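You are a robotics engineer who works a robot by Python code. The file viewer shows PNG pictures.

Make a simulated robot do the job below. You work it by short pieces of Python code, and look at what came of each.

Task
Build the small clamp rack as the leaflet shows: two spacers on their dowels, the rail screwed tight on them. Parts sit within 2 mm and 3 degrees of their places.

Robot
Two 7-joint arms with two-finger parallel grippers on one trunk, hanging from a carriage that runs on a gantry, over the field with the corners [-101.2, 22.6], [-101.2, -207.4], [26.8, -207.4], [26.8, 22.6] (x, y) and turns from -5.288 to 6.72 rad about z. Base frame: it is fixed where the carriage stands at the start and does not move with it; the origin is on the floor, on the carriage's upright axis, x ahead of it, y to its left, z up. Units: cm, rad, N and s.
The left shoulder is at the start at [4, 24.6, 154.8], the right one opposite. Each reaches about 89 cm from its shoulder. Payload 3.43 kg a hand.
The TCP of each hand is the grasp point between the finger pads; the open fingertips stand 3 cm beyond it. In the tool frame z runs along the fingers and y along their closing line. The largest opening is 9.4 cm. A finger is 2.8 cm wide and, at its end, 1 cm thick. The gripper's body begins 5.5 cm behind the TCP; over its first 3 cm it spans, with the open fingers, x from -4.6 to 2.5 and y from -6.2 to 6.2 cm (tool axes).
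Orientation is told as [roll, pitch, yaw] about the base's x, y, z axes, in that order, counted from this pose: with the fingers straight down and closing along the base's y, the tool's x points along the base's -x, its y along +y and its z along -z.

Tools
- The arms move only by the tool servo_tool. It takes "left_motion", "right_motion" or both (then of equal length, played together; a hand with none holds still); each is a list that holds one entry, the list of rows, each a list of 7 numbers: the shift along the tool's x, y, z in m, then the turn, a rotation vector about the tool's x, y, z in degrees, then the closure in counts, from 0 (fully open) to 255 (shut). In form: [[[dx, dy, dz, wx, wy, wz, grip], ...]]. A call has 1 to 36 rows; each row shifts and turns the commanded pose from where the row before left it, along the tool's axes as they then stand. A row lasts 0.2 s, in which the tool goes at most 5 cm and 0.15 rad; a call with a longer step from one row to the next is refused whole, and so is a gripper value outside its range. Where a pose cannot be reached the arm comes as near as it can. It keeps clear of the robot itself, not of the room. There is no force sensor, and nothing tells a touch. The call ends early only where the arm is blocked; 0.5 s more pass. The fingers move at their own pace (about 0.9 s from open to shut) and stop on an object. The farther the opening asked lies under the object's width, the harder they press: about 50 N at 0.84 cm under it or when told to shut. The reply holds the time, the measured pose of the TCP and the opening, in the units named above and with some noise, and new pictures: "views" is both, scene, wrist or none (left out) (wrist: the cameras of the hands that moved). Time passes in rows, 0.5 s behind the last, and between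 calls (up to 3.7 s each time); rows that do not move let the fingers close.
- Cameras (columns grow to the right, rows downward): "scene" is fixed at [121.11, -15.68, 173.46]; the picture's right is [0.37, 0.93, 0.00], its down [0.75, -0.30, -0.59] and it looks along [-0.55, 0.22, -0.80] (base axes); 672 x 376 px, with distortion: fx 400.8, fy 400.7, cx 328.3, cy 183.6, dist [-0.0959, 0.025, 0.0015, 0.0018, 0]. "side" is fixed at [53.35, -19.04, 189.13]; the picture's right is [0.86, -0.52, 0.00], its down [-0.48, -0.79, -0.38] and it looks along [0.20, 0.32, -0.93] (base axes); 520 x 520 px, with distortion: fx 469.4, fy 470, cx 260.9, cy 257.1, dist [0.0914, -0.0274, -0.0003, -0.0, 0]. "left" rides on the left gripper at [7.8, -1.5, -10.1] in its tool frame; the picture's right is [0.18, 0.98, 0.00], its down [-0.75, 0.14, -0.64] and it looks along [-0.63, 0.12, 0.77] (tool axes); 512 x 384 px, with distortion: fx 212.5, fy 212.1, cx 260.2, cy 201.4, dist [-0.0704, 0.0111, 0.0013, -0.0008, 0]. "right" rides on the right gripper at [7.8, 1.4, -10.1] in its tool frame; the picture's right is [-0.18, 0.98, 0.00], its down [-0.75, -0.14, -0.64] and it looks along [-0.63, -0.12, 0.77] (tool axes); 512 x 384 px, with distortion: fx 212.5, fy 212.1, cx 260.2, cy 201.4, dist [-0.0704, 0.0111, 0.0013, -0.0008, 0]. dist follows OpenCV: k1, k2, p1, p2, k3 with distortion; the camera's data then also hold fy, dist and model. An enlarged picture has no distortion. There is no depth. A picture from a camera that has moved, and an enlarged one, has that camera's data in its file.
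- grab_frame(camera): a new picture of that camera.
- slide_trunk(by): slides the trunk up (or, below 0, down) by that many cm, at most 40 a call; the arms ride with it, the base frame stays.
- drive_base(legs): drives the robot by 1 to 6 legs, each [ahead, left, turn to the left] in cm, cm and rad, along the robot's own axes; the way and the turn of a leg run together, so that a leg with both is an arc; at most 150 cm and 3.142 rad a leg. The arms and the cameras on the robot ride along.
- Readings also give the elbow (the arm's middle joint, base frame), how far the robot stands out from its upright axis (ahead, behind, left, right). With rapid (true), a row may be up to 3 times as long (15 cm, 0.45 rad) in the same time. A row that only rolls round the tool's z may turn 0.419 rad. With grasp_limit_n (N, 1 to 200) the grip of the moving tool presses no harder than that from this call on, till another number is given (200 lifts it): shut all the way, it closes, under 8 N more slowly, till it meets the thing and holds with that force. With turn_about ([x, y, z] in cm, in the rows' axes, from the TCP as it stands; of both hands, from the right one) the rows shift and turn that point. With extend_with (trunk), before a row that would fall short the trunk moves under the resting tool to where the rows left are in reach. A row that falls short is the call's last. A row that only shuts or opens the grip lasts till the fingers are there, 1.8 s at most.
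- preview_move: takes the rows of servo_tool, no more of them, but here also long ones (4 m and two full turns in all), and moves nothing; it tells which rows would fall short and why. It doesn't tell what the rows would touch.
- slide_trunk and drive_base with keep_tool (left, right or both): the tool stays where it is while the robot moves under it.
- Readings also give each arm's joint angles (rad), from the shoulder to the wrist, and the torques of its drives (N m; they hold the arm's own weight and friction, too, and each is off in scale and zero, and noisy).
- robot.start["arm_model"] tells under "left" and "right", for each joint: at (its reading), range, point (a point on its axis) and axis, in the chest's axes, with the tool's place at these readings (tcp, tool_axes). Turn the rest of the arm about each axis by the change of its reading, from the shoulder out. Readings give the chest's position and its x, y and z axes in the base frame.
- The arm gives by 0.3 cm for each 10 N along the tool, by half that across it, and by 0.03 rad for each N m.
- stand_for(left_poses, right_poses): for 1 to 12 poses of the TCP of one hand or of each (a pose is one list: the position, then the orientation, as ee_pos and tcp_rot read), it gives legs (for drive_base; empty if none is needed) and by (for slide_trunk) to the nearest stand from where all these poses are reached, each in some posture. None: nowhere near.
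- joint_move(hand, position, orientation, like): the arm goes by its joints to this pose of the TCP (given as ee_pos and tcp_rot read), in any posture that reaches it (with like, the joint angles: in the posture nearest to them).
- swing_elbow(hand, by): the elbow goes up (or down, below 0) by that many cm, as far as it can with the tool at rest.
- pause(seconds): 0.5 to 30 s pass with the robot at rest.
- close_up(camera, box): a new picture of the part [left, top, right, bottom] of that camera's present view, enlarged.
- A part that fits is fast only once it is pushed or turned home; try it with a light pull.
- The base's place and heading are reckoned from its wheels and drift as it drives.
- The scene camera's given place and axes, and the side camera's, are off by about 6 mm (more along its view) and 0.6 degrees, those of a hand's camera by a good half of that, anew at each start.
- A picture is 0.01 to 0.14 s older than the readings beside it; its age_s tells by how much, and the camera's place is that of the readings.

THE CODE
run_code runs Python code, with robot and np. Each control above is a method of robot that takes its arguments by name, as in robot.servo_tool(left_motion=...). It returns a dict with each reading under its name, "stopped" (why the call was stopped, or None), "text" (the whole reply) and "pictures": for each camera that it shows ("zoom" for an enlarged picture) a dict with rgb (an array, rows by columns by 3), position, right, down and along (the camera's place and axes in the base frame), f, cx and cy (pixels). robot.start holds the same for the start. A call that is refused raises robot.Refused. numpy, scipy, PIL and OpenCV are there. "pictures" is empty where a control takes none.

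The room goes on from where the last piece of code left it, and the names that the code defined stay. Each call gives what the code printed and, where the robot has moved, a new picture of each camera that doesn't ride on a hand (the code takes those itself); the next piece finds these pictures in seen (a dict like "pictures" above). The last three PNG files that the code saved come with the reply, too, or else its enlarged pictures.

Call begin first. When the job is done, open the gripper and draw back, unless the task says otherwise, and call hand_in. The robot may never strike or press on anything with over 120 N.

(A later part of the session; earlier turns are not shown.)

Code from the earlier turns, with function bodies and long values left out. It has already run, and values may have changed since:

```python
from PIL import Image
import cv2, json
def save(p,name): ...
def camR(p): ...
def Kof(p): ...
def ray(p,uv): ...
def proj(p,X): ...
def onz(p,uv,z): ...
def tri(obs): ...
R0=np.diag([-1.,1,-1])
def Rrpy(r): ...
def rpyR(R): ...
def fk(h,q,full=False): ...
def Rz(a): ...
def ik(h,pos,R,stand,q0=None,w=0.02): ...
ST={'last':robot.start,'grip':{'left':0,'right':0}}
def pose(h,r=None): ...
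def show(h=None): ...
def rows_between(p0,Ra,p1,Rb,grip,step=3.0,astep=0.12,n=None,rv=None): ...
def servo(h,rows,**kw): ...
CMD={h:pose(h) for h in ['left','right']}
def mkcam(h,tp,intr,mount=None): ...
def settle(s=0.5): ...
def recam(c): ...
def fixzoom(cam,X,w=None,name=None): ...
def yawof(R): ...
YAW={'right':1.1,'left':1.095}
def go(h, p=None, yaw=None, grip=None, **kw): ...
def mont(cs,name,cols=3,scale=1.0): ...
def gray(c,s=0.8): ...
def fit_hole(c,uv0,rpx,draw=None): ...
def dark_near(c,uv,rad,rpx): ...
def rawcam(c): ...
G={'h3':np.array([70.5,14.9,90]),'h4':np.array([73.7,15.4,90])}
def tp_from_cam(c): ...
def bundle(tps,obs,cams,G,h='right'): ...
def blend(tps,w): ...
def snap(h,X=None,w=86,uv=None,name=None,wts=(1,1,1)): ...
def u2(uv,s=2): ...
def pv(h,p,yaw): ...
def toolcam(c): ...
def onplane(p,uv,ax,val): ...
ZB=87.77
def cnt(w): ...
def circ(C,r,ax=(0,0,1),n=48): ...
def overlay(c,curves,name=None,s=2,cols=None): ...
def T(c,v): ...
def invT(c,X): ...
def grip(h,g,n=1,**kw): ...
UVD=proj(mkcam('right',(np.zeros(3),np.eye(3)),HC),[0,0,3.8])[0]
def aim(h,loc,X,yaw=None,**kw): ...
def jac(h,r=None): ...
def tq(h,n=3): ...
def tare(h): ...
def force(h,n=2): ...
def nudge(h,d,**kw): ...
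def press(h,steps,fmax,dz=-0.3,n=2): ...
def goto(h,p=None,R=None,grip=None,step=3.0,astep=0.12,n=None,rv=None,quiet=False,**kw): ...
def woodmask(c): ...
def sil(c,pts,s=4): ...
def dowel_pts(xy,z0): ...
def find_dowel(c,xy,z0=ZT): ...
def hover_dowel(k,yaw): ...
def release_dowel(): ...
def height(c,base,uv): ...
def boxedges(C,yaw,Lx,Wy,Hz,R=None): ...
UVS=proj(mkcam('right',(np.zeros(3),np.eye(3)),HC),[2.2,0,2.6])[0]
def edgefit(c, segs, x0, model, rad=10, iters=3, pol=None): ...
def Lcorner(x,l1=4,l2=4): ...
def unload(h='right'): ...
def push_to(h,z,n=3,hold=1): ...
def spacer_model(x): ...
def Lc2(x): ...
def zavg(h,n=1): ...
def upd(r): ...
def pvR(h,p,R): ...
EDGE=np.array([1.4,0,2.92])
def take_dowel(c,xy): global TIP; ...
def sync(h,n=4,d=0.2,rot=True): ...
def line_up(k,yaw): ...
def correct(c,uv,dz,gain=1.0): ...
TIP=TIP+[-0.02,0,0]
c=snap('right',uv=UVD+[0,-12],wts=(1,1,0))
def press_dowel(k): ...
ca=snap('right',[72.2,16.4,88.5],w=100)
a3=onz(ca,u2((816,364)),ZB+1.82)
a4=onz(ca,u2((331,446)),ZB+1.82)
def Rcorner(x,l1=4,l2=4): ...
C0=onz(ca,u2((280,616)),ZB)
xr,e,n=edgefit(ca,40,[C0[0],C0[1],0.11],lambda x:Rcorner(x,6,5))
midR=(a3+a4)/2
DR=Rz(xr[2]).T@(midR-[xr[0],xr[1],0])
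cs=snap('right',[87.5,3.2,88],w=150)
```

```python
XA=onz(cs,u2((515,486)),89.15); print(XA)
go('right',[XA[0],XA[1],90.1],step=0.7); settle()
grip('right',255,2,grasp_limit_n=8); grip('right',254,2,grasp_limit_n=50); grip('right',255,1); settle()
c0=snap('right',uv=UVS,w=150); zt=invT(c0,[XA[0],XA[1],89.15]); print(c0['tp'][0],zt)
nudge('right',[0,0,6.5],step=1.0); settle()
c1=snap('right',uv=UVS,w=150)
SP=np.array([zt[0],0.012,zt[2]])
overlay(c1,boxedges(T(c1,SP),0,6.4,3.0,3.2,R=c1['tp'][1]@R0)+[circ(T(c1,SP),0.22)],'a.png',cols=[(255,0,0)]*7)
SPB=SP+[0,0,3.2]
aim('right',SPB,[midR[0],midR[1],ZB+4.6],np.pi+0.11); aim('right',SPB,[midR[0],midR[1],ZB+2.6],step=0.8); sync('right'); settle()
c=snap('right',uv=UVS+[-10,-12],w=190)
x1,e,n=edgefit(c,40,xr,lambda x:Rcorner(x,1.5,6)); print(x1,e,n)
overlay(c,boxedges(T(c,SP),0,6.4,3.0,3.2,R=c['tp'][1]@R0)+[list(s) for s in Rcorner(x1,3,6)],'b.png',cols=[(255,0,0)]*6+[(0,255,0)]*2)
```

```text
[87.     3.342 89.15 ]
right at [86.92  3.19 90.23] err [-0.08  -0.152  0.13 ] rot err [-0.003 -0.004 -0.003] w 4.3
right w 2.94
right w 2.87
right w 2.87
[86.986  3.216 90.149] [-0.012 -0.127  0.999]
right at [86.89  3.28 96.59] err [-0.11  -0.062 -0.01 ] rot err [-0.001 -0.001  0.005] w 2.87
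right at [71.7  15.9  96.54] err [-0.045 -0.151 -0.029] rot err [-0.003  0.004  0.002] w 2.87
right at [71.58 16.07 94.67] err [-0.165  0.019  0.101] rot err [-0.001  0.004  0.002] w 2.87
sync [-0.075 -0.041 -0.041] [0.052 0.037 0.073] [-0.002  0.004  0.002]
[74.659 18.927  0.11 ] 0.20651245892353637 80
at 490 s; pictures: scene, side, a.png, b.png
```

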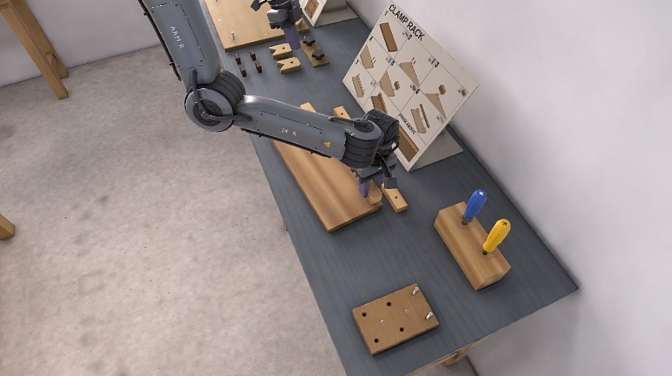

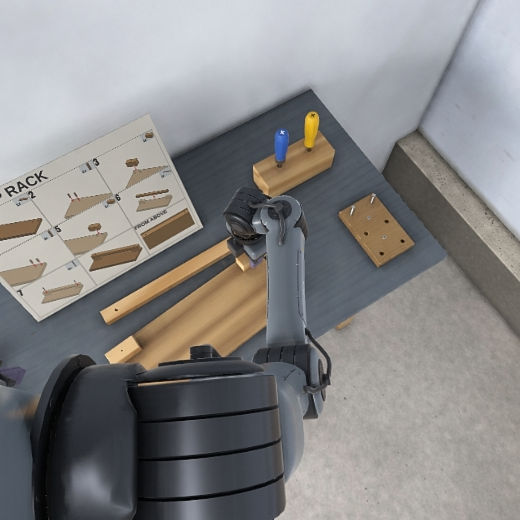

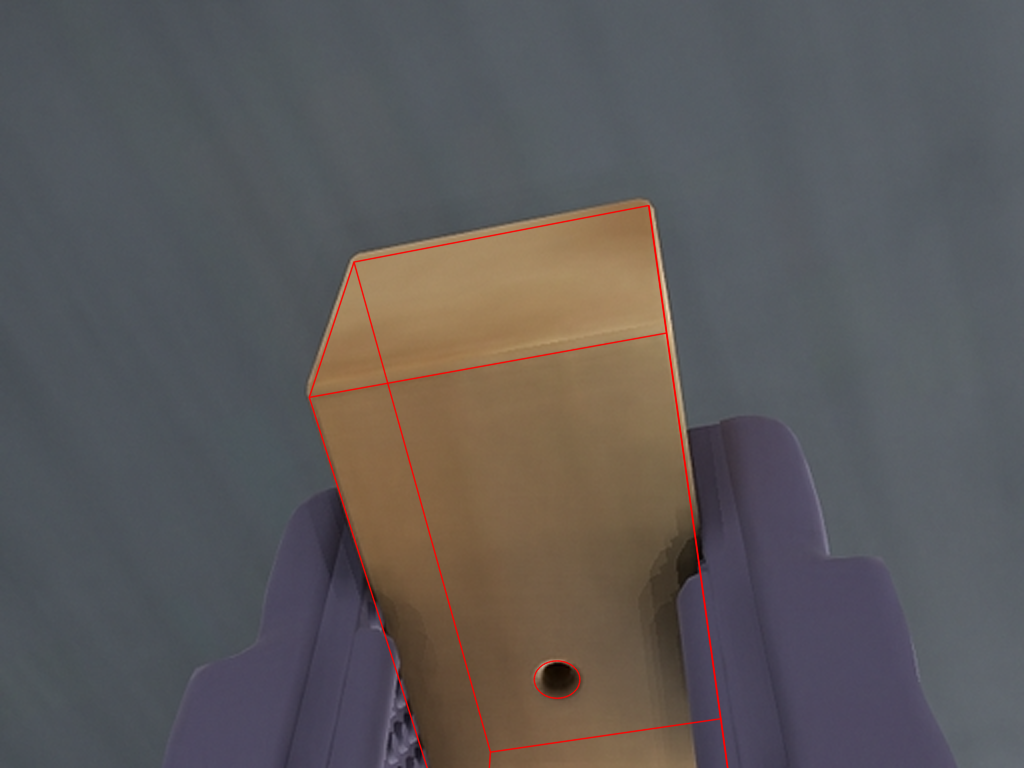

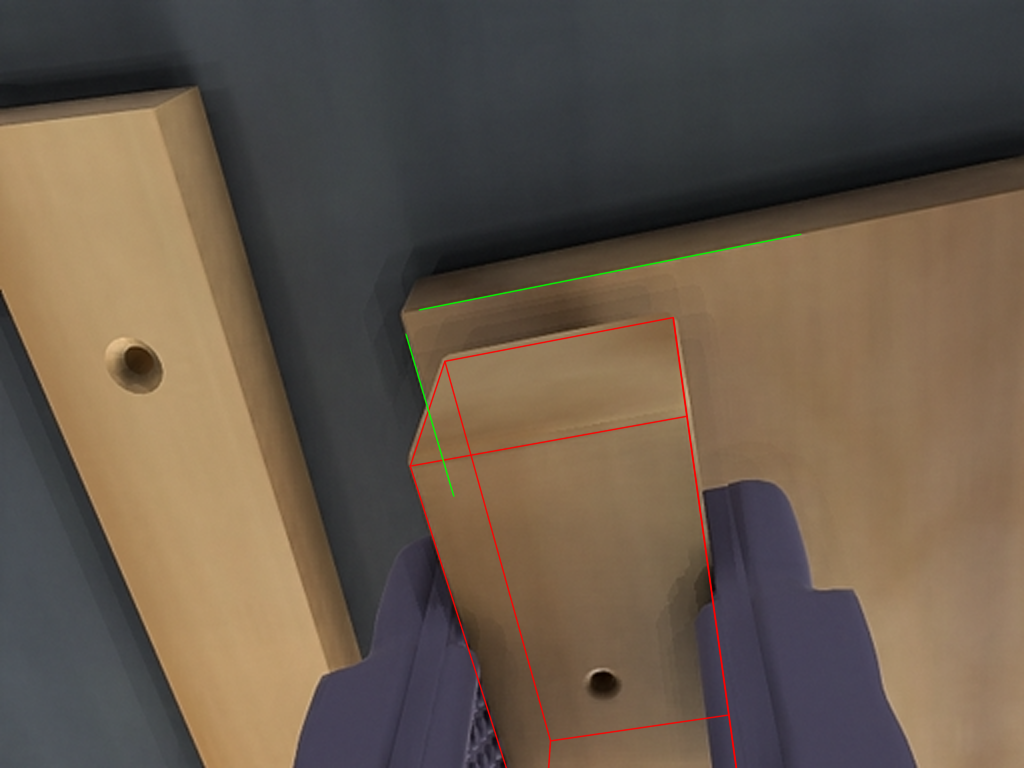

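```python
SP=np.array([0.04,0.012,0.90]); SPB=SP+[0,0,3.2]
def sp_off(c,x1):
    tg=np.array([x1[0],x1[1],0])+Rz(0.11)@[-3.19,-2.525,0]; return tg-T(c,SPB)
d=sp_off(c,x1); print(d,midR)
nudge('right',[d[0],d[1],-0.55],n=3); tare('right')
c=snap('right',uv=UVS+[-10,-12],w=190)
x1,e,n=edgefit(c,40,xr,lambda x:Rcorner(x,1.5,6)); d=sp_off(c,x1); print(x1,d,T(c,SPB))
nudge('right',[d[0]*.7,d[1]*.7,0],n=1)
press('right',6,9,dz=-0.25,n=1)
c=snap('right',uv=UVS+[-10,-12],w=190,wts=(1,1,0)); print(T(c,SPB))
overlay(c,boxedges(T(c,SP),0,6.4,3.0,3.2,R=c['tp'][1]@R0)+[list(s) for s in Rcorner(x1,1.5,6)],'a.png',cols=[(255,0,0)]*6+[(0,255,0)]*2)
z=fixzoom('scene',[71.7,16,91],name='b.png')
```

```text
[ -0.072  -0.003 -90.534] [71.735 16.038 89.59 ]
right at [71.61 16.05 94.09] err [-0.063  0.002  0.071] rot err [-0.004 -0.004  0.002] w 2.87
[74.638 18.828  0.11 ] [  0.042  -0.092 -89.989] [71.703 16.06  89.989]
right at [71.68 16.01 94.03] err [-0.023  0.027  0.011] rot err [-0.004 -0.004  0.002] w 2.87
cmd z 93.77 meas [71.65 16.11 93.85] lag 0.08 F [ 0.09  0.78  0.41 -0.21  0.07  0.03] w 2.87
cmd z 93.52 meas [71.73 16.01 93.65] lag 0.13 F [-0.36  0.15 -0.04 -0.   -0.1   0.01] w 2.87
cmd z 93.27 meas [71.69 16.   93.44] lag 0.17 F [-1.72 -0.02  0.87 -0.   -0.28 -0.13] w 2.87
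cmd z 93.02 meas [71.69 16.   93.39] lag 0.37 F [-2.17 -1.75  6.49 -0.05 -0.03 -0.12] w 2.87
cmd z 92.77 meas [71.63 16.05 93.14] lag 0.37 F [-3.46 -3.5  10.94  0.04 -0.13 -0.13] w 2.87
[71.741 15.934 89.074]
at 499 s; pictures: scene, side, a.png, b.png
```

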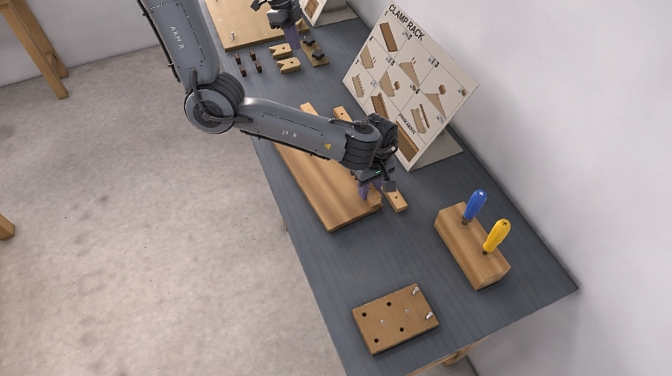

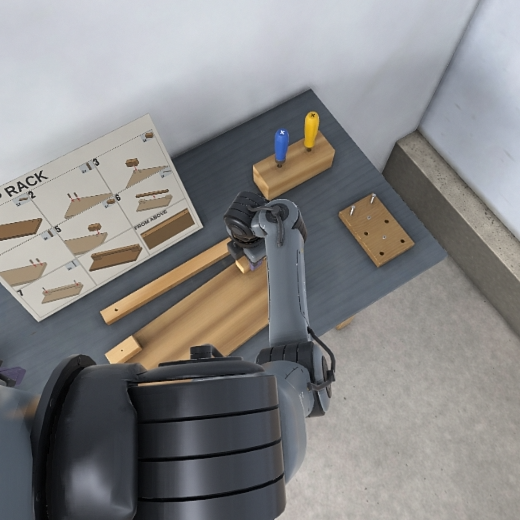

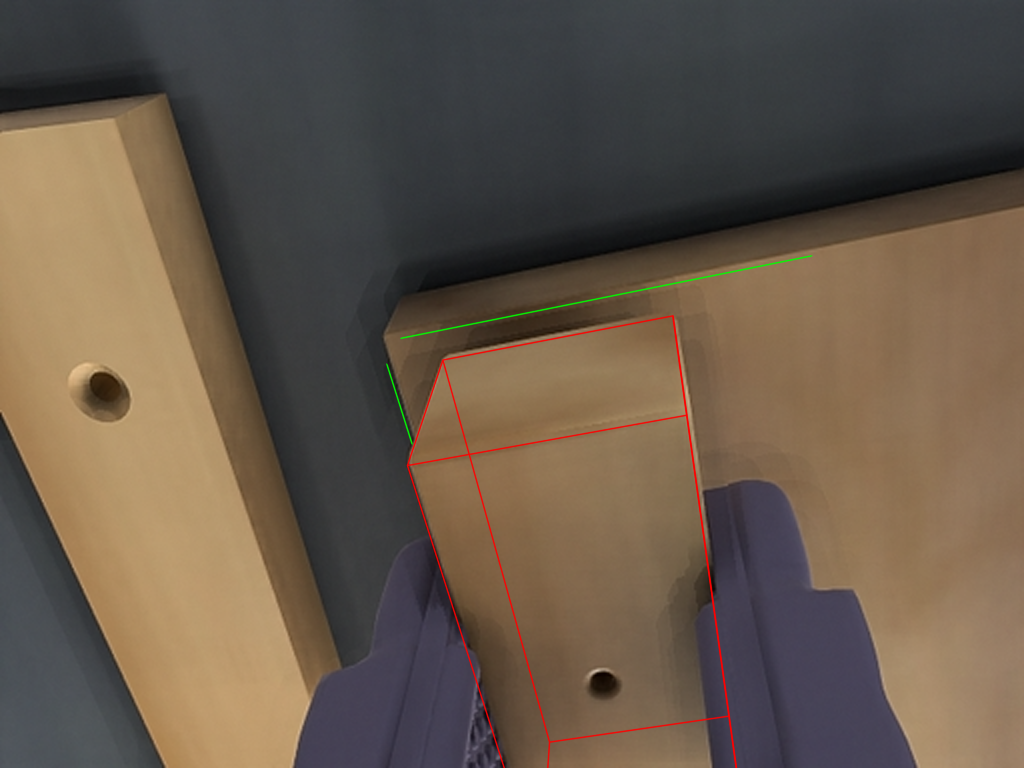

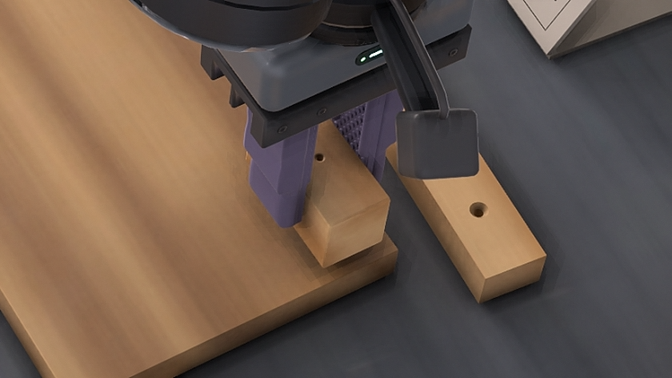

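```python
press('right',5,30,dz=-0.3,n=1)
unload(); grip('right',cnt(4.6),2); nudge('right',[0,0,3.4],step=0.8); settle()
cenR=np.array([71.72,15.99,0]); u=Rz(0.11)[:,0]
c=snap('right',cenR+[0.5,0,91],w=170)
overlay(c,boxedges(cenR+[0,0,91.9],0.11,6.4,3.0,3.2),'a.png',cols=[(255,0,0)]*6)
grip('right',255,2); go('right',cenR+[0,0,95.3],step=0.4); tare('right')
press('right',9,44,dz=-0.3,n=1)
go('right',cenR+[0,0,95.6],n=6)
for stand in [(26.16,-8.98,1.095,154.8),(26.16,-5,0.85,154.8),(26.16,-3,0.7,154.8),(26.16,0,0.5,154.8)]:
    print(stand)
    Rl=Rrpy([0,-0.85,0.11]); p=cenR-2.6*u+[0,0,90.0]-Rl@EDGE
    print(ik('left',p,Rl,stand,np.array(ST['last']['left_joint angles'])))
    print(ik('right',cenR+1.9*u+[0,0,93],Rrpy([0,0,np.pi+0.11]),stand,np.array(ST['last']['right_joint angles'])))
    for nm,pp in [('scr2',(104.3,14.3,92)),('scr1',(98.4,14.2,92)),('blue',(89.3,32,113)),('yel',(97,32,113)),('Lscrew',(38.5,12.5,108)),('Rscrew',(71.7,16,108))]:
        print('   ',nm,*ik('right',pp,Rrpy([0,0,stand[2]]),stand))
```

```text
cmd z 92.47 meas [71.75 16.09 93.2 ] lag 0.73 F [-6.12 -4.37 15.97 -0.04 -0.03 -0.17] w 2.87
cmd z 92.17 meas [71.75 15.99 92.96] lag 0.79 F [-8.63 -5.8  22.47 -0.15 -0.1  -0.19] w 2.87
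cmd z 91.87 meas [71.57 16.06 92.97] lag 1.10 F [-9.89 -7.41 27.81 -0.26  0.25 -0.24] w 2.87
right w 4.56
right at [71.77 15.92 96.43] err [ 0.067 -0.063  0.11 ] rot err [-0.001 -0.005 -0.   ] w 4.56
right w 0.0
right at [71.87 15.98 95.38] err [ 0.15 -0.01  0.08] rot err [-0.003 -0.005  0.002] w 0.0
cmd z 95.00 meas [71.65 16.08 95.15] lag 0.15 F [ 0.19  0.77 -0.29 -0.12 -0.07 -0.01] w 0.0
cmd z 94.70 meas [71.75 16.01 94.97] lag 0.27 F [-1.74 -1.87  3.98  0.25 -0.3  -0.01] w 0.0
cmd z 94.40 meas [71.76 16.02 94.96] lag 0.56 F [-3.21 -4.16 12.21 -0.02  0.16  0.01] w 0.0
cmd z 94.10 meas [71.76 16.03 94.96] lag 0.86 F [-6.67 -7.06 24.26 -0.19  0.28 -0.  ] w 0.0
cmd z 93.80 meas [71.65 16.08 95.  ] lag 1.20 F [-8.89 -9.2  31.3  -0.25  0.32 -0.06] w 0.0
cmd z 93.50 meas [71.76 15.96 94.81] lag 1.31 F [-11.4   -9.87  36.2   -0.28   0.4   -0.07] w 0.0
cmd z 93.20 meas [71.68 16.04 94.69] lag 1.49 F [-11.76 -12.2   41.75  -0.22   0.15  -0.04] w 0.0
right at [71.76 15.9  95.82] err [ 0.04 -0.09  0.22] rot err [ 0.002 -0.005  0.002] w 0.0
(26.16, -8.98, 1.095, 154.8)
(array([ 0.483, -0.306, -1.433,  0.563,  0.011, -0.186,  0.608]), np.float64(5.3996369121052134e-05))
(array([ 0.15 ,  0.242,  0.01 ,  1.216, -0.89 , -1.263, -1.338]), np.float64(7.649262565070639e-06))
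    scr2 [ 0.768  0.425  0.404  0.179  0.    -0.955 -0.577] 5.502267661697605
    scr1 [ 0.75   0.379  0.378  0.179  0.    -0.975 -0.528] 1.8171329277727861
    blue [ 0.912  0.255  0.121  0.582 -0.827 -1.492  0.55 ] 8.51115670169145e-06
    yel [ 1.136  0.267  0.122  0.179  0.    -1.313 -0.293] 1.0525969572346394
    Lscrew [-0.07   0.222 -0.961  2.04   0.275 -1.827  0.71 ] 1.7833087248587028e-05
    Rscrew [ 0.022  0.111 -0.055  1.797  0.438 -1.838 -0.372] 1.566653479386387e-05
(26.16, -5, 0.85, 154.8)
(array([ 0.415, -0.069, -1.408,  0.9  ,  0.18 , -0.385,  0.667]), np.float64(1.0596502335951552e-05))
(array([ 0.309,  0.216, -0.279,  1.088, -0.899, -1.205, -1.326]), np.float64(6.820250197664644e-06))
    scr2 [ 0.846  0.252  0.217  0.179  0.    -0.942 -0.331] 7.717560480299305
    scr1 [ 0.823  0.211  0.192  0.179  0.    -0.964 -0.285] 3.9741809197766904
    blue [ 1.002  0.014 -0.028  0.457 -0.273 -1.454  0.274] 1.7247879170377276e-05
    yel [ 1.161  0.054  0.024  0.179  0.    -1.282 -0.059] 3.425531032491573
    Lscrew [-0.046  0.205 -1.087  2.025  0.213 -1.827  0.892] 1.789122543746185e-05
    Rscrew [ 0.121  0.078 -0.26   1.706  0.432 -1.826 -0.169] 1.5038153928470958e-05
(26.16, -3, 0.7, 154.8)
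(array([ 0.368,  0.031, -1.375,  1.026,  0.286, -0.463,  0.676]), np.float64(6.040713655143654e-06))
(array([ 0.429,  0.173, -0.47 ,  0.972, -0.906, -1.141, -1.315]), np.float64(6.08090252705233e-06))
    scr2 [ 0.879  0.143  0.117  0.179  0.    -0.93  -0.185] 9.528187335132564
    scr1 [ 0.853  0.106  0.092  0.179  0.    -0.954 -0.14 ] 5.731385324275365
    blue [ 1.147 -0.145 -0.065  0.179  0.    -1.314  0.159] 0.9925139425255576
    yel [ 1.167 -0.073 -0.031  0.179  0.    -1.258  0.079] 5.297771881889709
    Lscrew [-0.036  0.192 -1.149  2.013  0.18  -1.827  0.983] 1.80246948370161e-05
    Rscrew [ 0.187  0.037 -0.376  1.629  0.44  -1.813 -0.064] 1.4424282930577714e-05
(26.16, 0, 0.5, 154.8)
(array([ 0.296,  0.127, -1.331,  1.146,  0.443, -0.546,  0.673]), np.float64(3.639525541614785e-06))
(array([ 0.564,  0.074, -0.684,  0.808, -0.892, -1.052, -1.352]), np.float64(5.707529843911319e-06))
    scr2 [ 0.905  0.003  0.003  0.179  0.    -0.914 -0.004] 12.072387247407761
    scr1 [ 0.877 -0.028 -0.023  0.179  0.    -0.939  0.037] 8.171416686138937
    blue [ 1.141 -0.296 -0.133  0.179  0.    -1.285  0.324] 3.217665114812891
    yel [ 1.164 -0.23  -0.098  0.179  0.    -1.226  0.249] 7.6934719522801425
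    Lscrew [-0.033  0.193 -1.219  2.017  0.138 -1.826  1.092] 1.8033894802940424e-05
    Rscrew [ 0.256 -0.033 -0.505  1.529  0.45  -1.791  0.057] 1.3705014431436796e-05
at 519 s; pictures: scene, side, a.png
```

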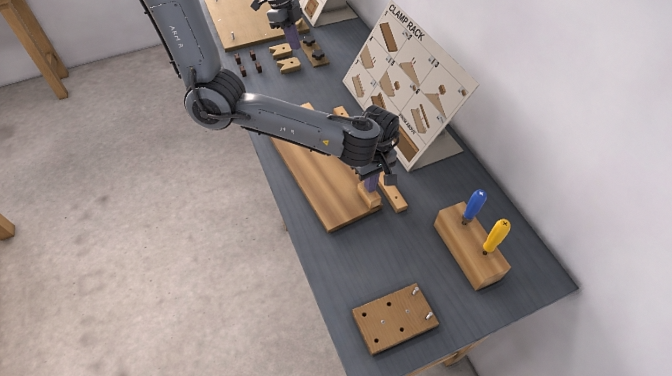

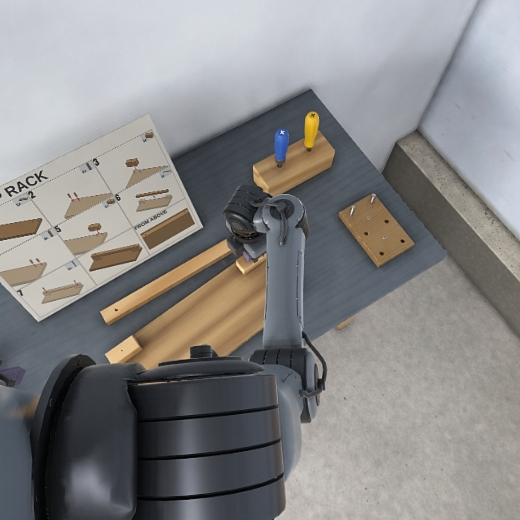

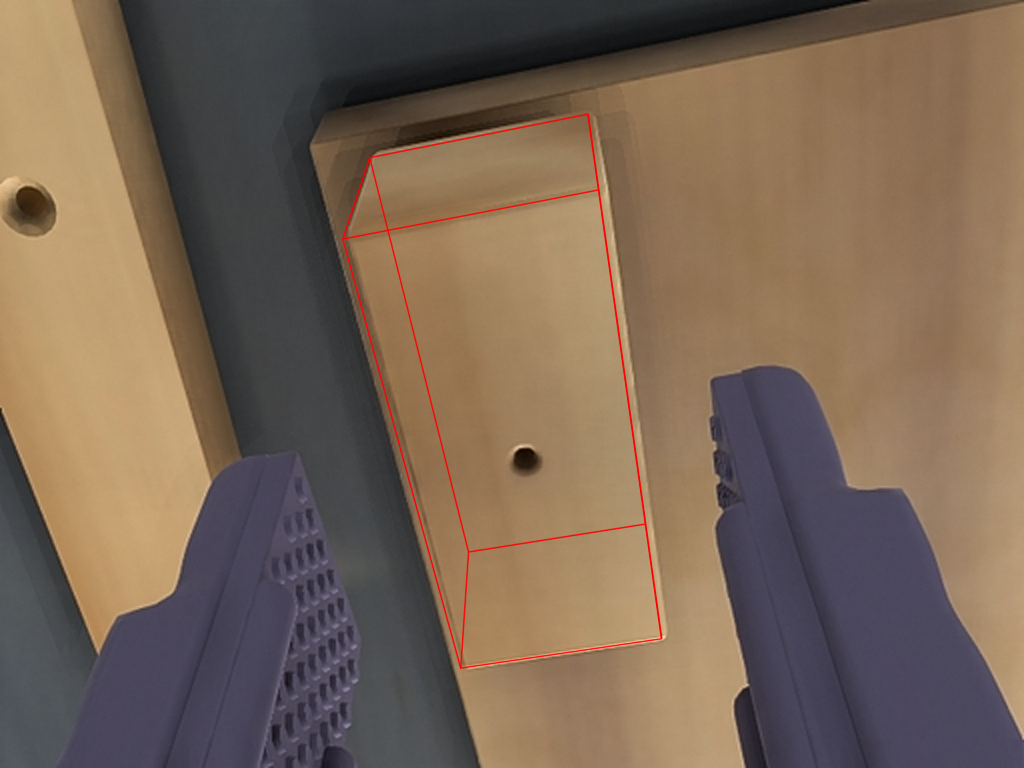

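```python
go('right',cenR+1.9*u+[0,0,96.5],quiet=True)
r=upd(robot.slide_trunk(by=-6,keep_tool='both')); show()
CMD['left']=pose('left'); CMD['right']=pose('right')
Rl=Rrpy([0,-0.85,0.11])
p1=np.array([45,11,101]); print(pvR('left',p1,Rl))
goto('left',[32,12,104],Rrpy([0,-0.55,0.3]),quiet=True)
goto('left',[50,13,101],Rl,quiet=True)
goto('left',cenR-7.5*u+[0,0,94.5]-Rl@EDGE,Rl,step=2); show()
c=snap('left',name='a.png')
```

```text
left [22.02, 14.07, 104.86] [-0.001, -0.299, 0.601] w 0.02 q [-0.487, 0.791, -0.792, 2.482, 0.215, -1.328, 0.356] tq [-0.52, 3.12, 1.11, 7.76, 0.16, 0.27, -0.06]
right [73.62, 16.0, 96.65] [0.0, 0.005, -3.032] w 0.0 q [0.229, -0.077, 0.522, 1.438, -1.431, -1.754, -1.229] tq [12.62, 1.99, -3.14, 8.22, 0.22, 0.07, -0.03]
t 521.0 chest [26.14, -8.96, 148.95] base [26.15, -9.1, 1.095]
every row is in reach
left at [63.   14.97 97.51] err [-0.003 -0.057  0.031] rot err [ 0.004 -0.003 -0.   ] w 0.02
left [63.0, 14.97, 97.51] [0.006, -0.853, 0.105] w 0.02 q [0.297, 0.021, -1.189, 1.375, -0.059, -0.635, 0.367] tq [7.4, -6.79, 2.83, 8.3, 0.75, 0.55, -0.04]
right [73.67, 16.19, 96.59] [0.0, 0.005, -3.03] w 0.0 q [0.23, -0.084, 0.529, 1.442, -1.431, -1.763, -1.234] tq [13.59, 1.22, -3.01, 8.44, 0.14, 0.03, -0.09]
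t 525.9 chest [26.2, -8.94, 148.73] base [26.15, -9.1, 1.095]
at 526 s; pictures: scene, side, a.png
```

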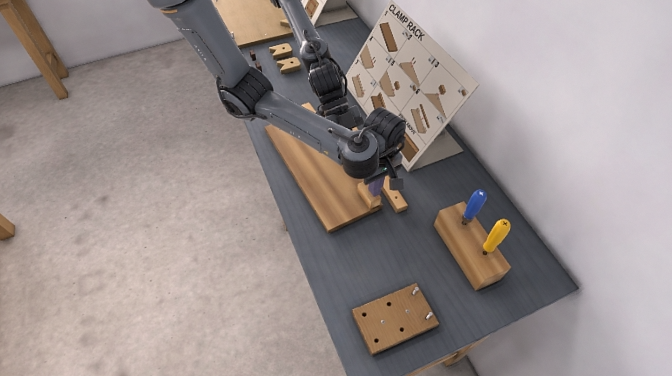

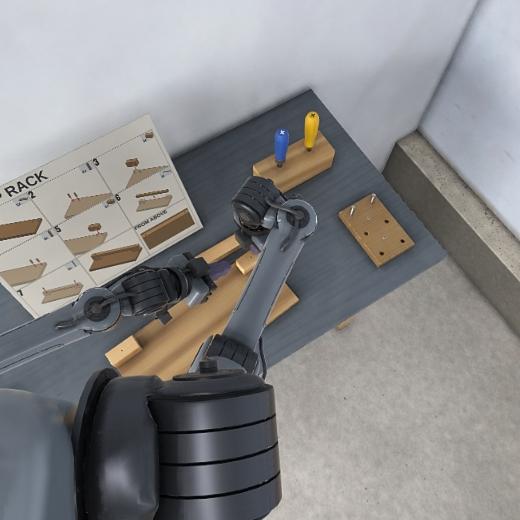

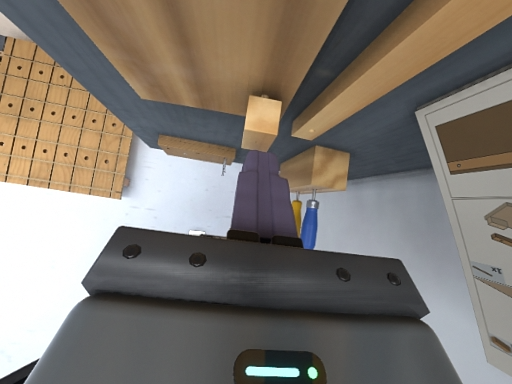

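```python
YAW['right']=np.pi+0.11
go('right',cenR+1.85*u+[0,0,95.3],np.pi+0.11,step=0.6); sync('right',4,0.12)
goto('left',cenR-5*u+[0,0,93.2]-Rl@EDGE,Rl,step=1,quiet=True); sync('left',4,0.12)
goto('left',cenR-2.55*u+[0,0,92.3]-Rl@EDGE,Rl,step=0.5); tare('left'); tare('right'); show()
cl0=snap('left',cenR-3.2*u+[0,0,90],w=130)
Image.fromarray(cv2.resize(cl0['rgb'],None,fx=2,fy=2,interpolation=cv2.INTER_CUBIC)).save('a.png')
z=fixzoom('side',[69,16,95],w=110,name='b.png')
```

```text
right at [73.67 16.31 95.34] err [0.111 0.117 0.04 ] rot err [-0.     0.004  0.002] w 0.0
sync [ 0.029  0.197 -0.113] [0.062 0.024 0.029] [0.002 0.004 0.002]
sync [ 0.057 -0.117 -0.046] [0.09  0.034 0.036] [ 0.004 -0.003 -0.   ]
left at [67.87 15.71 95.33] err [-0.053  0.139  0.051] rot err [-0.004  0.001 -0.001] w 0.02
left [67.84, 15.69, 95.36] [-0.006, -0.849, 0.113] w 0.02 q [0.367, -0.147, -1.169, 1.077, -0.073, -0.522, 0.361] tq [8.67, -8.81, 2.54, 7.87, 0.62, 0.62, -0.06]
right [73.55, 16.19, 95.37] [0.001, 0.005, -3.029] w 0.0 q [0.166, -0.014, 0.403, 1.457, -1.213, -1.66, -1.344] tq [12.47, 1.92, -2.08, 8.65, 0.15, 0.0, -0.05]
t 537.3 chest [26.15, -8.95, 148.79] base [26.15, -9.1, 1.095]
at 537 s; pictures: scene, side, a.png, b.png
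```

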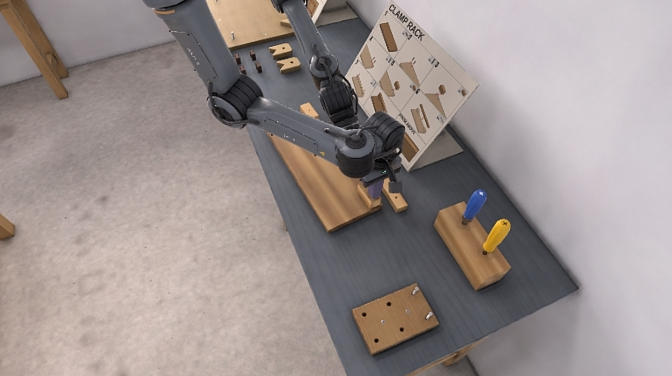

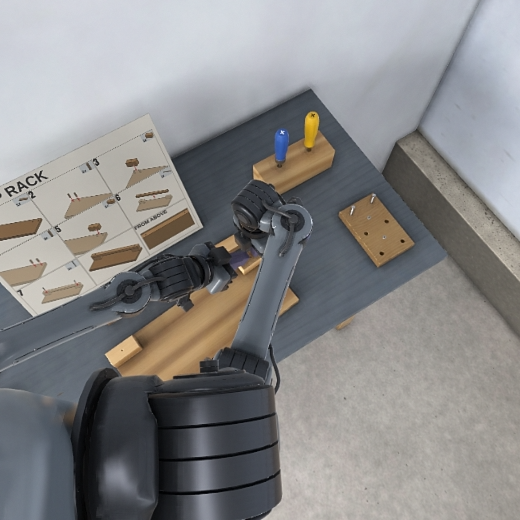

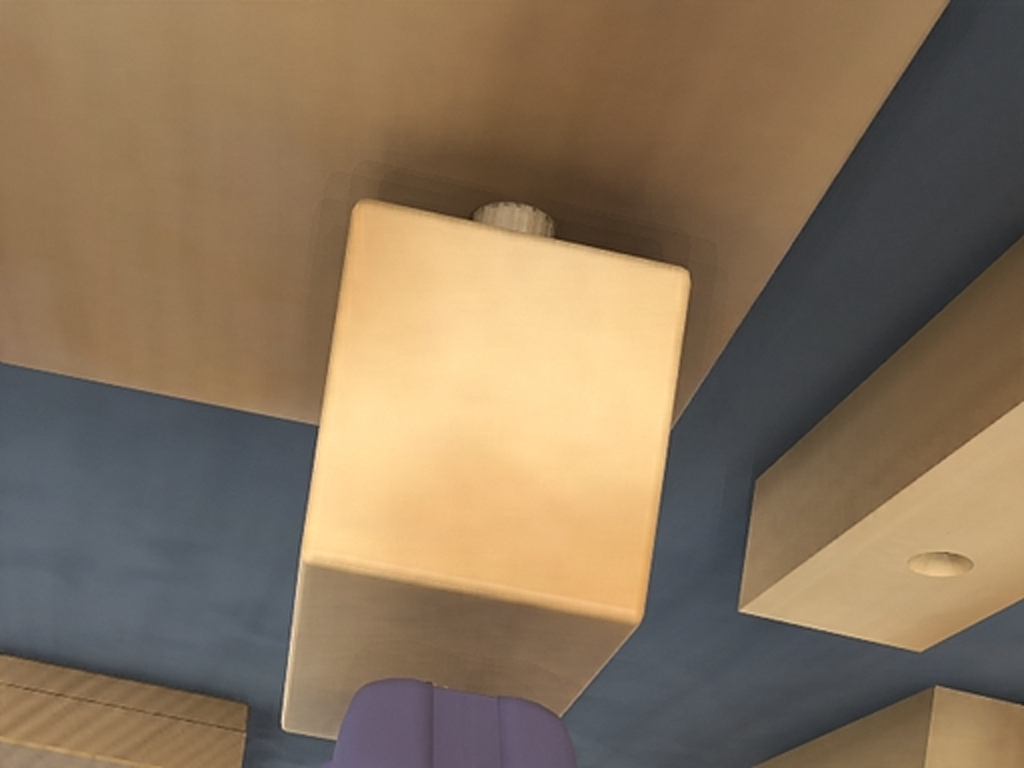

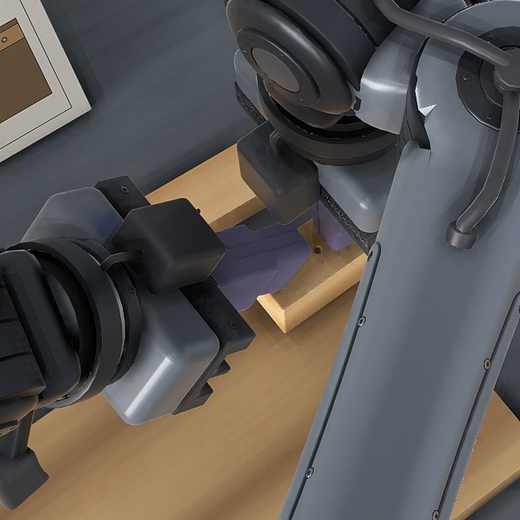

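```python
go('right',[*CMD['right'][0][:2],93.5],n=5,quiet=True); goto('left',CMD['left'][0]+[0,0,-0.5],n=2,quiet=True)
ims=[]; FR=force('right',1); FL=force('left',0)
for i in range(16):
    if FR[2]<41 and FR[2]<FL[2]+22: nudge('right',[0,0,-0.2],n=2,quiet=True)
    else: goto('left',CMD['left'][0]+0.06*u+[0,0,-0.28],n=2,quiet=True)
    FL=force('left',1); FR=force('right',0)
    print('FL',FL[:3],'FR',FR[:3],'sum %.0f'%(FL[2]+FR[2]),'zR',pose('right')[0][2],'L',pose('left')[0])
    if i%2==1: ims.append(snap('left',cenR-3.2*u+[0,0,89.5],w=130,wts=(1,1,0)))
    if FL[2]>42 or FL[2]+FR[2]>84 or ST['last'].get('stopped'): break
ims.append(snap('left',cenR-3.2*u+[0,0,89.5],w=130,wts=(1,1,0)))
mont(ims,'a.png',3,0.9)
```

```text
FL [1.45  0.273 0.939] FR [-9.383 -7.749 36.505] sum 37 zR 94.73 L [68.05 15.51 94.79]
FL [-1.03  -1.181  5.836] FR [-9.354 -6.801 33.934] sum 40 zR 94.73 L [68.24 15.55 94.66]
FL [-4.934 -1.563 10.969] FR [-9.541 -5.895 32.089] sum 43 zR 94.71 L [68.23 15.62 94.67]
FL [-4.705 -1.311  9.932] FR [-11.466  -8.48   38.959] sum 49 zR 94.7 L [68.18 15.56 94.64]
FL [-4.858 -1.58  13.38 ] FR [-11.356  -8.351  36.765] sum 50 zR 94.67 L [68.34 15.56 94.44]
FL [-7.08  -1.925 17.449] FR [-11.412  -7.166  33.938] sum 51 zR 94.56 L [68.47 15.54 94.46]
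FL [-5.792 -1.816 15.228] FR [-12.341  -7.986  38.348] sum 54 zR 94.38 L [68.56 15.52 94.34]
FL [-6.07  -1.812 18.744] FR [-13.146  -9.013  38.665] sum 57 zR 94.33 L [68.55 15.64 94.31]
FL [-8.285 -2.115 19.914] FR [-13.929  -8.6    39.666] sum 60 zR 94.36 L [68.55 15.62 94.27]
FL [-7.138 -2.413 17.753] FR [-14.858  -8.637  43.709] sum 61 zR 94.18 L [68.54 15.66 94.09]
FL [-8.196 -2.469 21.784] FR [-14.878 -10.549  45.347] sum 67 zR 94.13 L [68.74 15.63 94.12]
FL [-10.329  -3.216  25.783] FR [-15.079  -9.211  42.254] sum 68 zR 94.18 L [68.87 15.6  94.08]
FL [-11.021  -2.723  28.507] FR [-14.371  -9.695  41.098] sum 70 zR 94.15 L [68.92 15.62 94.03]
FL [-13.378  -4.369  32.439] FR [-13.059  -9.267  39.755] sum 72 zR 94.11 L [69.08 15.59 94.03]
FL [-12.914  -4.495  31.921] FR [-14.106  -9.081  43.296] sum 75 zR 94.09 L [69.09 15.6  94.01]
FL [-16.343  -4.723  36.965] FR [-13.978  -8.362  41.013] sum 78 zR 94.09 L [69.09 15.6  94.  ]
at 559 s; pictures: scene, side, a.png
```

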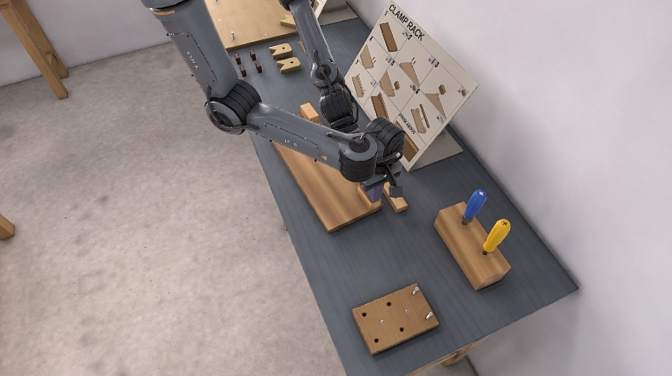

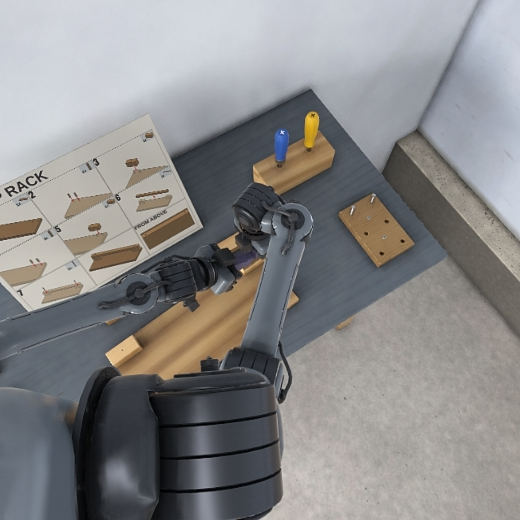

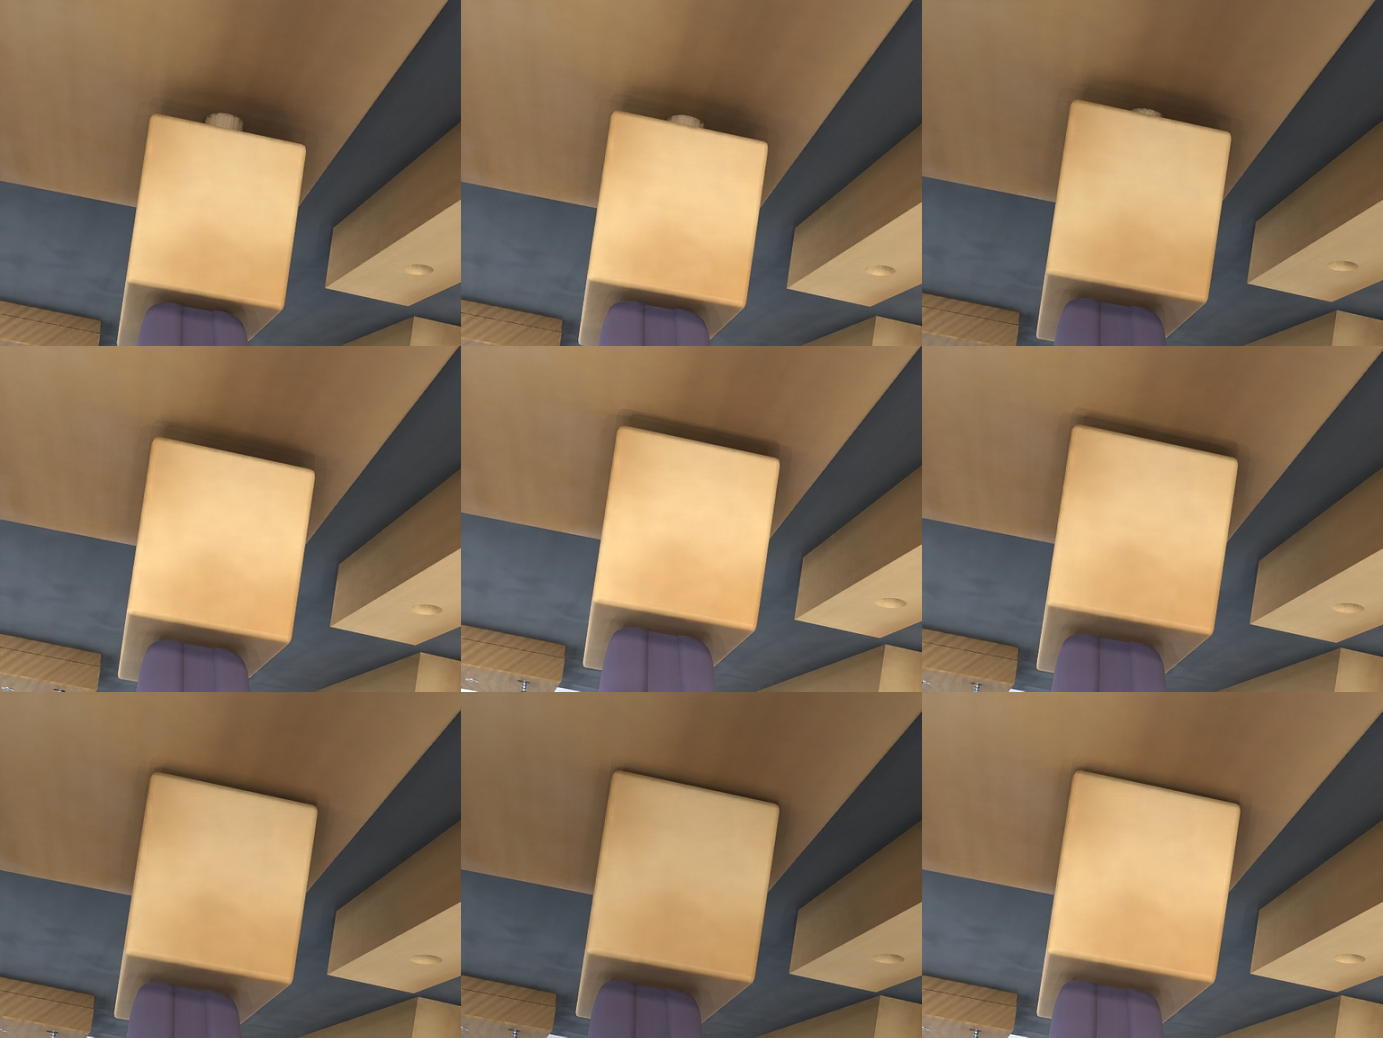

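```python
ims=[snap('left',cenR-3.2*u+[0,0,88.2],w=86,wts=(1,1,0))]
goto('left',CMD['left'][0]-0.1*u+[0,0,-0.25],n=2,quiet=True); FL=force('left',1); FR=force('right',0); print(FL[:3],FR[:3])
ims.append(snap('left',cenR-3.2*u+[0,0,88.2],w=86,wts=(1,1,0)))
nudge('right',[-0.05,0,-0.17],n=2,quiet=True); FL=force('left',1); FR=force('right',0); print(FL[:3],FR[:3],pose('right')[0])
ims.append(snap('left',cenR-3.2*u+[0,0,88.2],w=86,wts=(1,1,0)))
goto('left',cenR-2.3*u+[0,0,91.9]-Rl@EDGE,Rl,n=8,quiet=True)
go('right',[*CMD['right'][0][:2],95.5],n=8,quiet=True); settle()
ims.append(snap('left',cenR-3.2*u+[0,0,88.2],w=86,wts=(1,1,0)))
mont(ims,'a.png',2,1.3)
goto('left',cenR-10*u+[0,0,96]-Rl@EDGE,Rl,step=2,quiet=True)
goto('left',[45,12,102],Rl,quiet=True); goto('left',[24,12,102],Rrpy([0,-0.45,0.5]),quiet=True)
go('right',cenR+9*u+[0,0,95.5],quiet=True,grip=0); go('right',cenR+9*u+[0,0,92],quiet=True); settle(); show('right')
c=snap('right',cenR+3.2*u+[0,0,88],w=86); Image.fromarray(cv2.resize(c['rgb'],None,fx=2,fy=2,interpolation=cv2.INTER_CUBIC)).save('b.png')
```

```text
[-18.316  -5.126  42.019] [-13.72   -8.976  41.372]
[-18.945  -4.971  42.193] [-14.163 -10.57   47.99 ] [73.61 16.33 94.08]
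right [80.71, 16.83, 92.1] [0.002, 0.004, -3.03] w 9.35 q [0.272, 0.234, 0.223, 1.159, -1.038, -1.389, -1.407] tq [14.48, 5.46, 0.26, 8.92, 0.11, 0.04, -0.05]
t 574.6 chest [26.12, -8.95, 148.8] base [26.15, -9.1, 1.095]
at 575 s; pictures: scene, side, a.png, b.png
```

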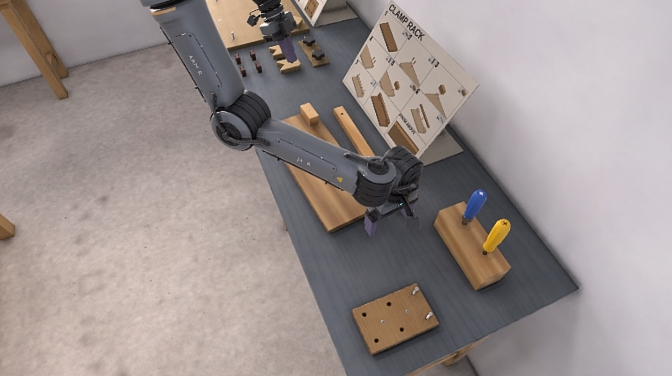

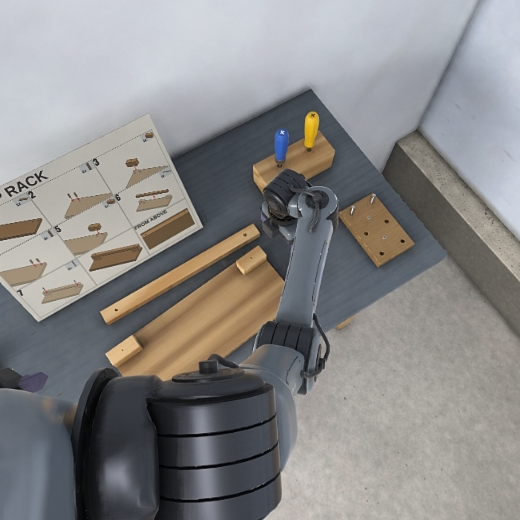

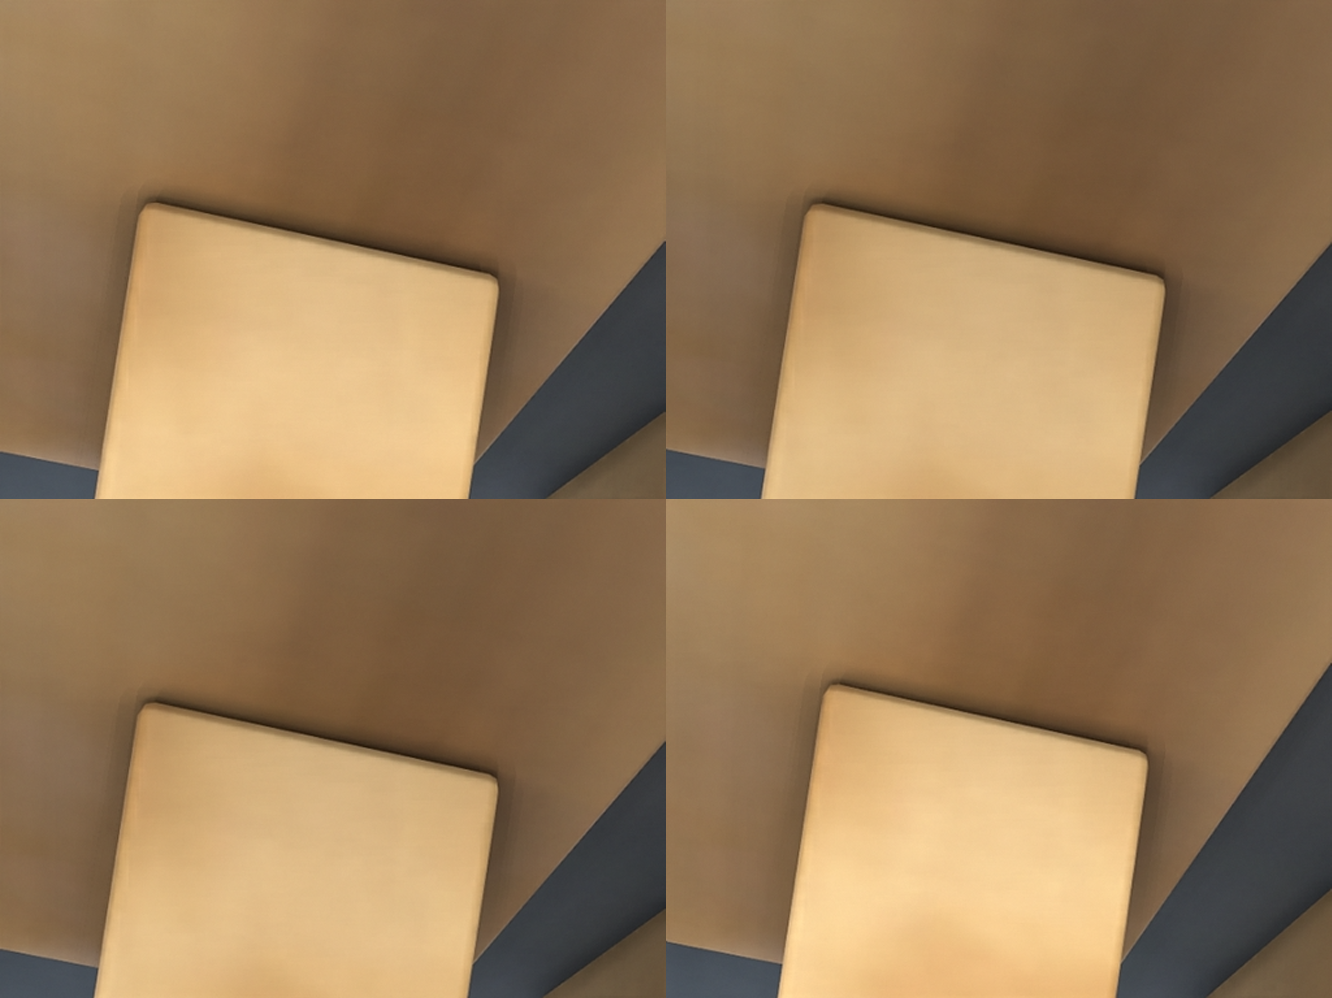

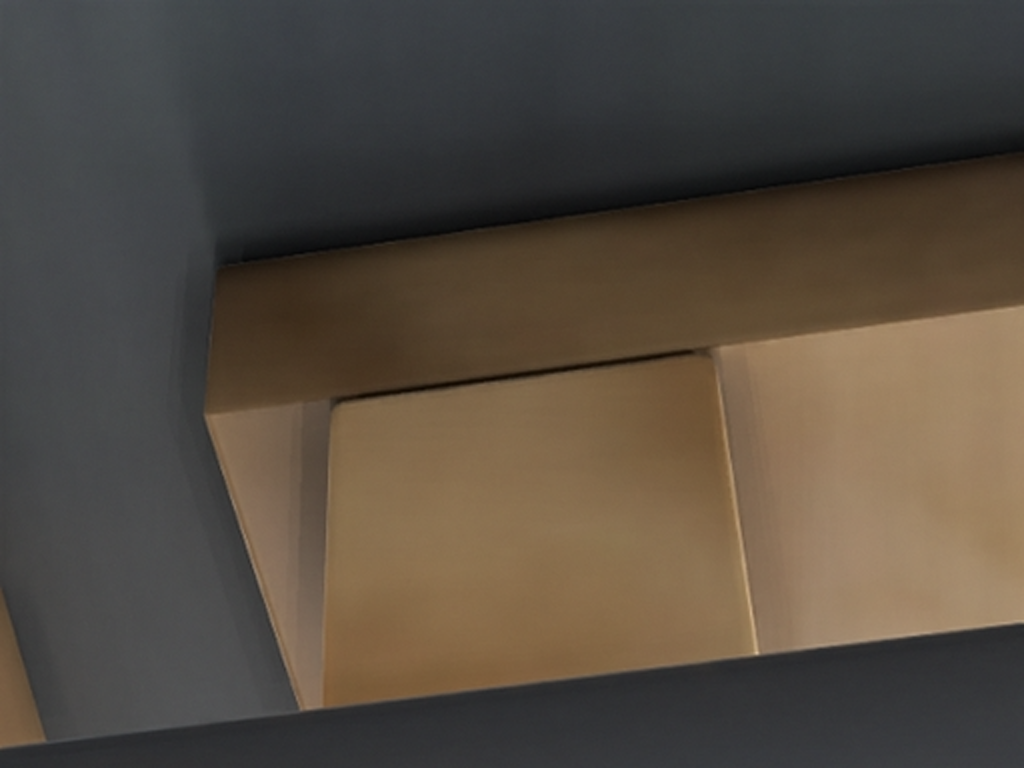

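```python
go('right',[80,17,97],quiet=True)
RV=[]
for p,yaw in [([74,19.5,97],np.pi+0.1),([73,19,97],0.1)]:
    go('right',p,yaw,astep=0.14,quiet=True); sync('right',2); settle(); RV.append(snap('right',[73.2,19.8,89.5],w=170))
go('right',[55,15,97],quiet=True)
for p,yaw in [([39.5,16.5,97],0.1),([40.5,16.5,97],np.pi+0.1)]:
    go('right',p,yaw,astep=0.14,quiet=True); sync('right',2); settle(); RV.append(snap('right',[39.8,17,89.5],w=170))
mont(RV,'a.png',2,1.5); show()
```

```text
sync [-0.025 -0.065  0.015] [0.025 0.035 0.135] [ 0.    -0.003  0.005]
sync [ 0.035 -0.005  0.105] [0.005 0.035 0.025] [-0.003  0.002 -0.008]
sync [-0.1   -0.06  -0.105] [0.05  0.04  0.025] [ 0.005 -0.002  0.002]
sync [ 0.095 -0.02  -0.04 ] [0.035 0.01  0.05 ] [0.002 0.004 0.003]
left [23.94, 11.95, 102.23] [0.001, -0.448, 0.499] w 0.02 q [0.017, 0.916, -1.543, 2.384, 0.752, -1.086, 0.227] tq [1.24, 4.09, 1.38, 7.65, 0.2, 0.34, -0.04]
right [40.45, 16.64, 97.02] [0.005, 0.006, -3.037] w 9.35 q [-0.143, -0.045, -0.496, 1.78, -0.81, -1.726, -0.859] tq [5.69, -7.03, -2.85, 9.15, 0.12, 0.01, -0.03]
t 597.8 chest [26.18, -8.91, 148.78] base [26.15, -9.1, 1.095]
at 598 s; pictures: scene, side, a.png
```

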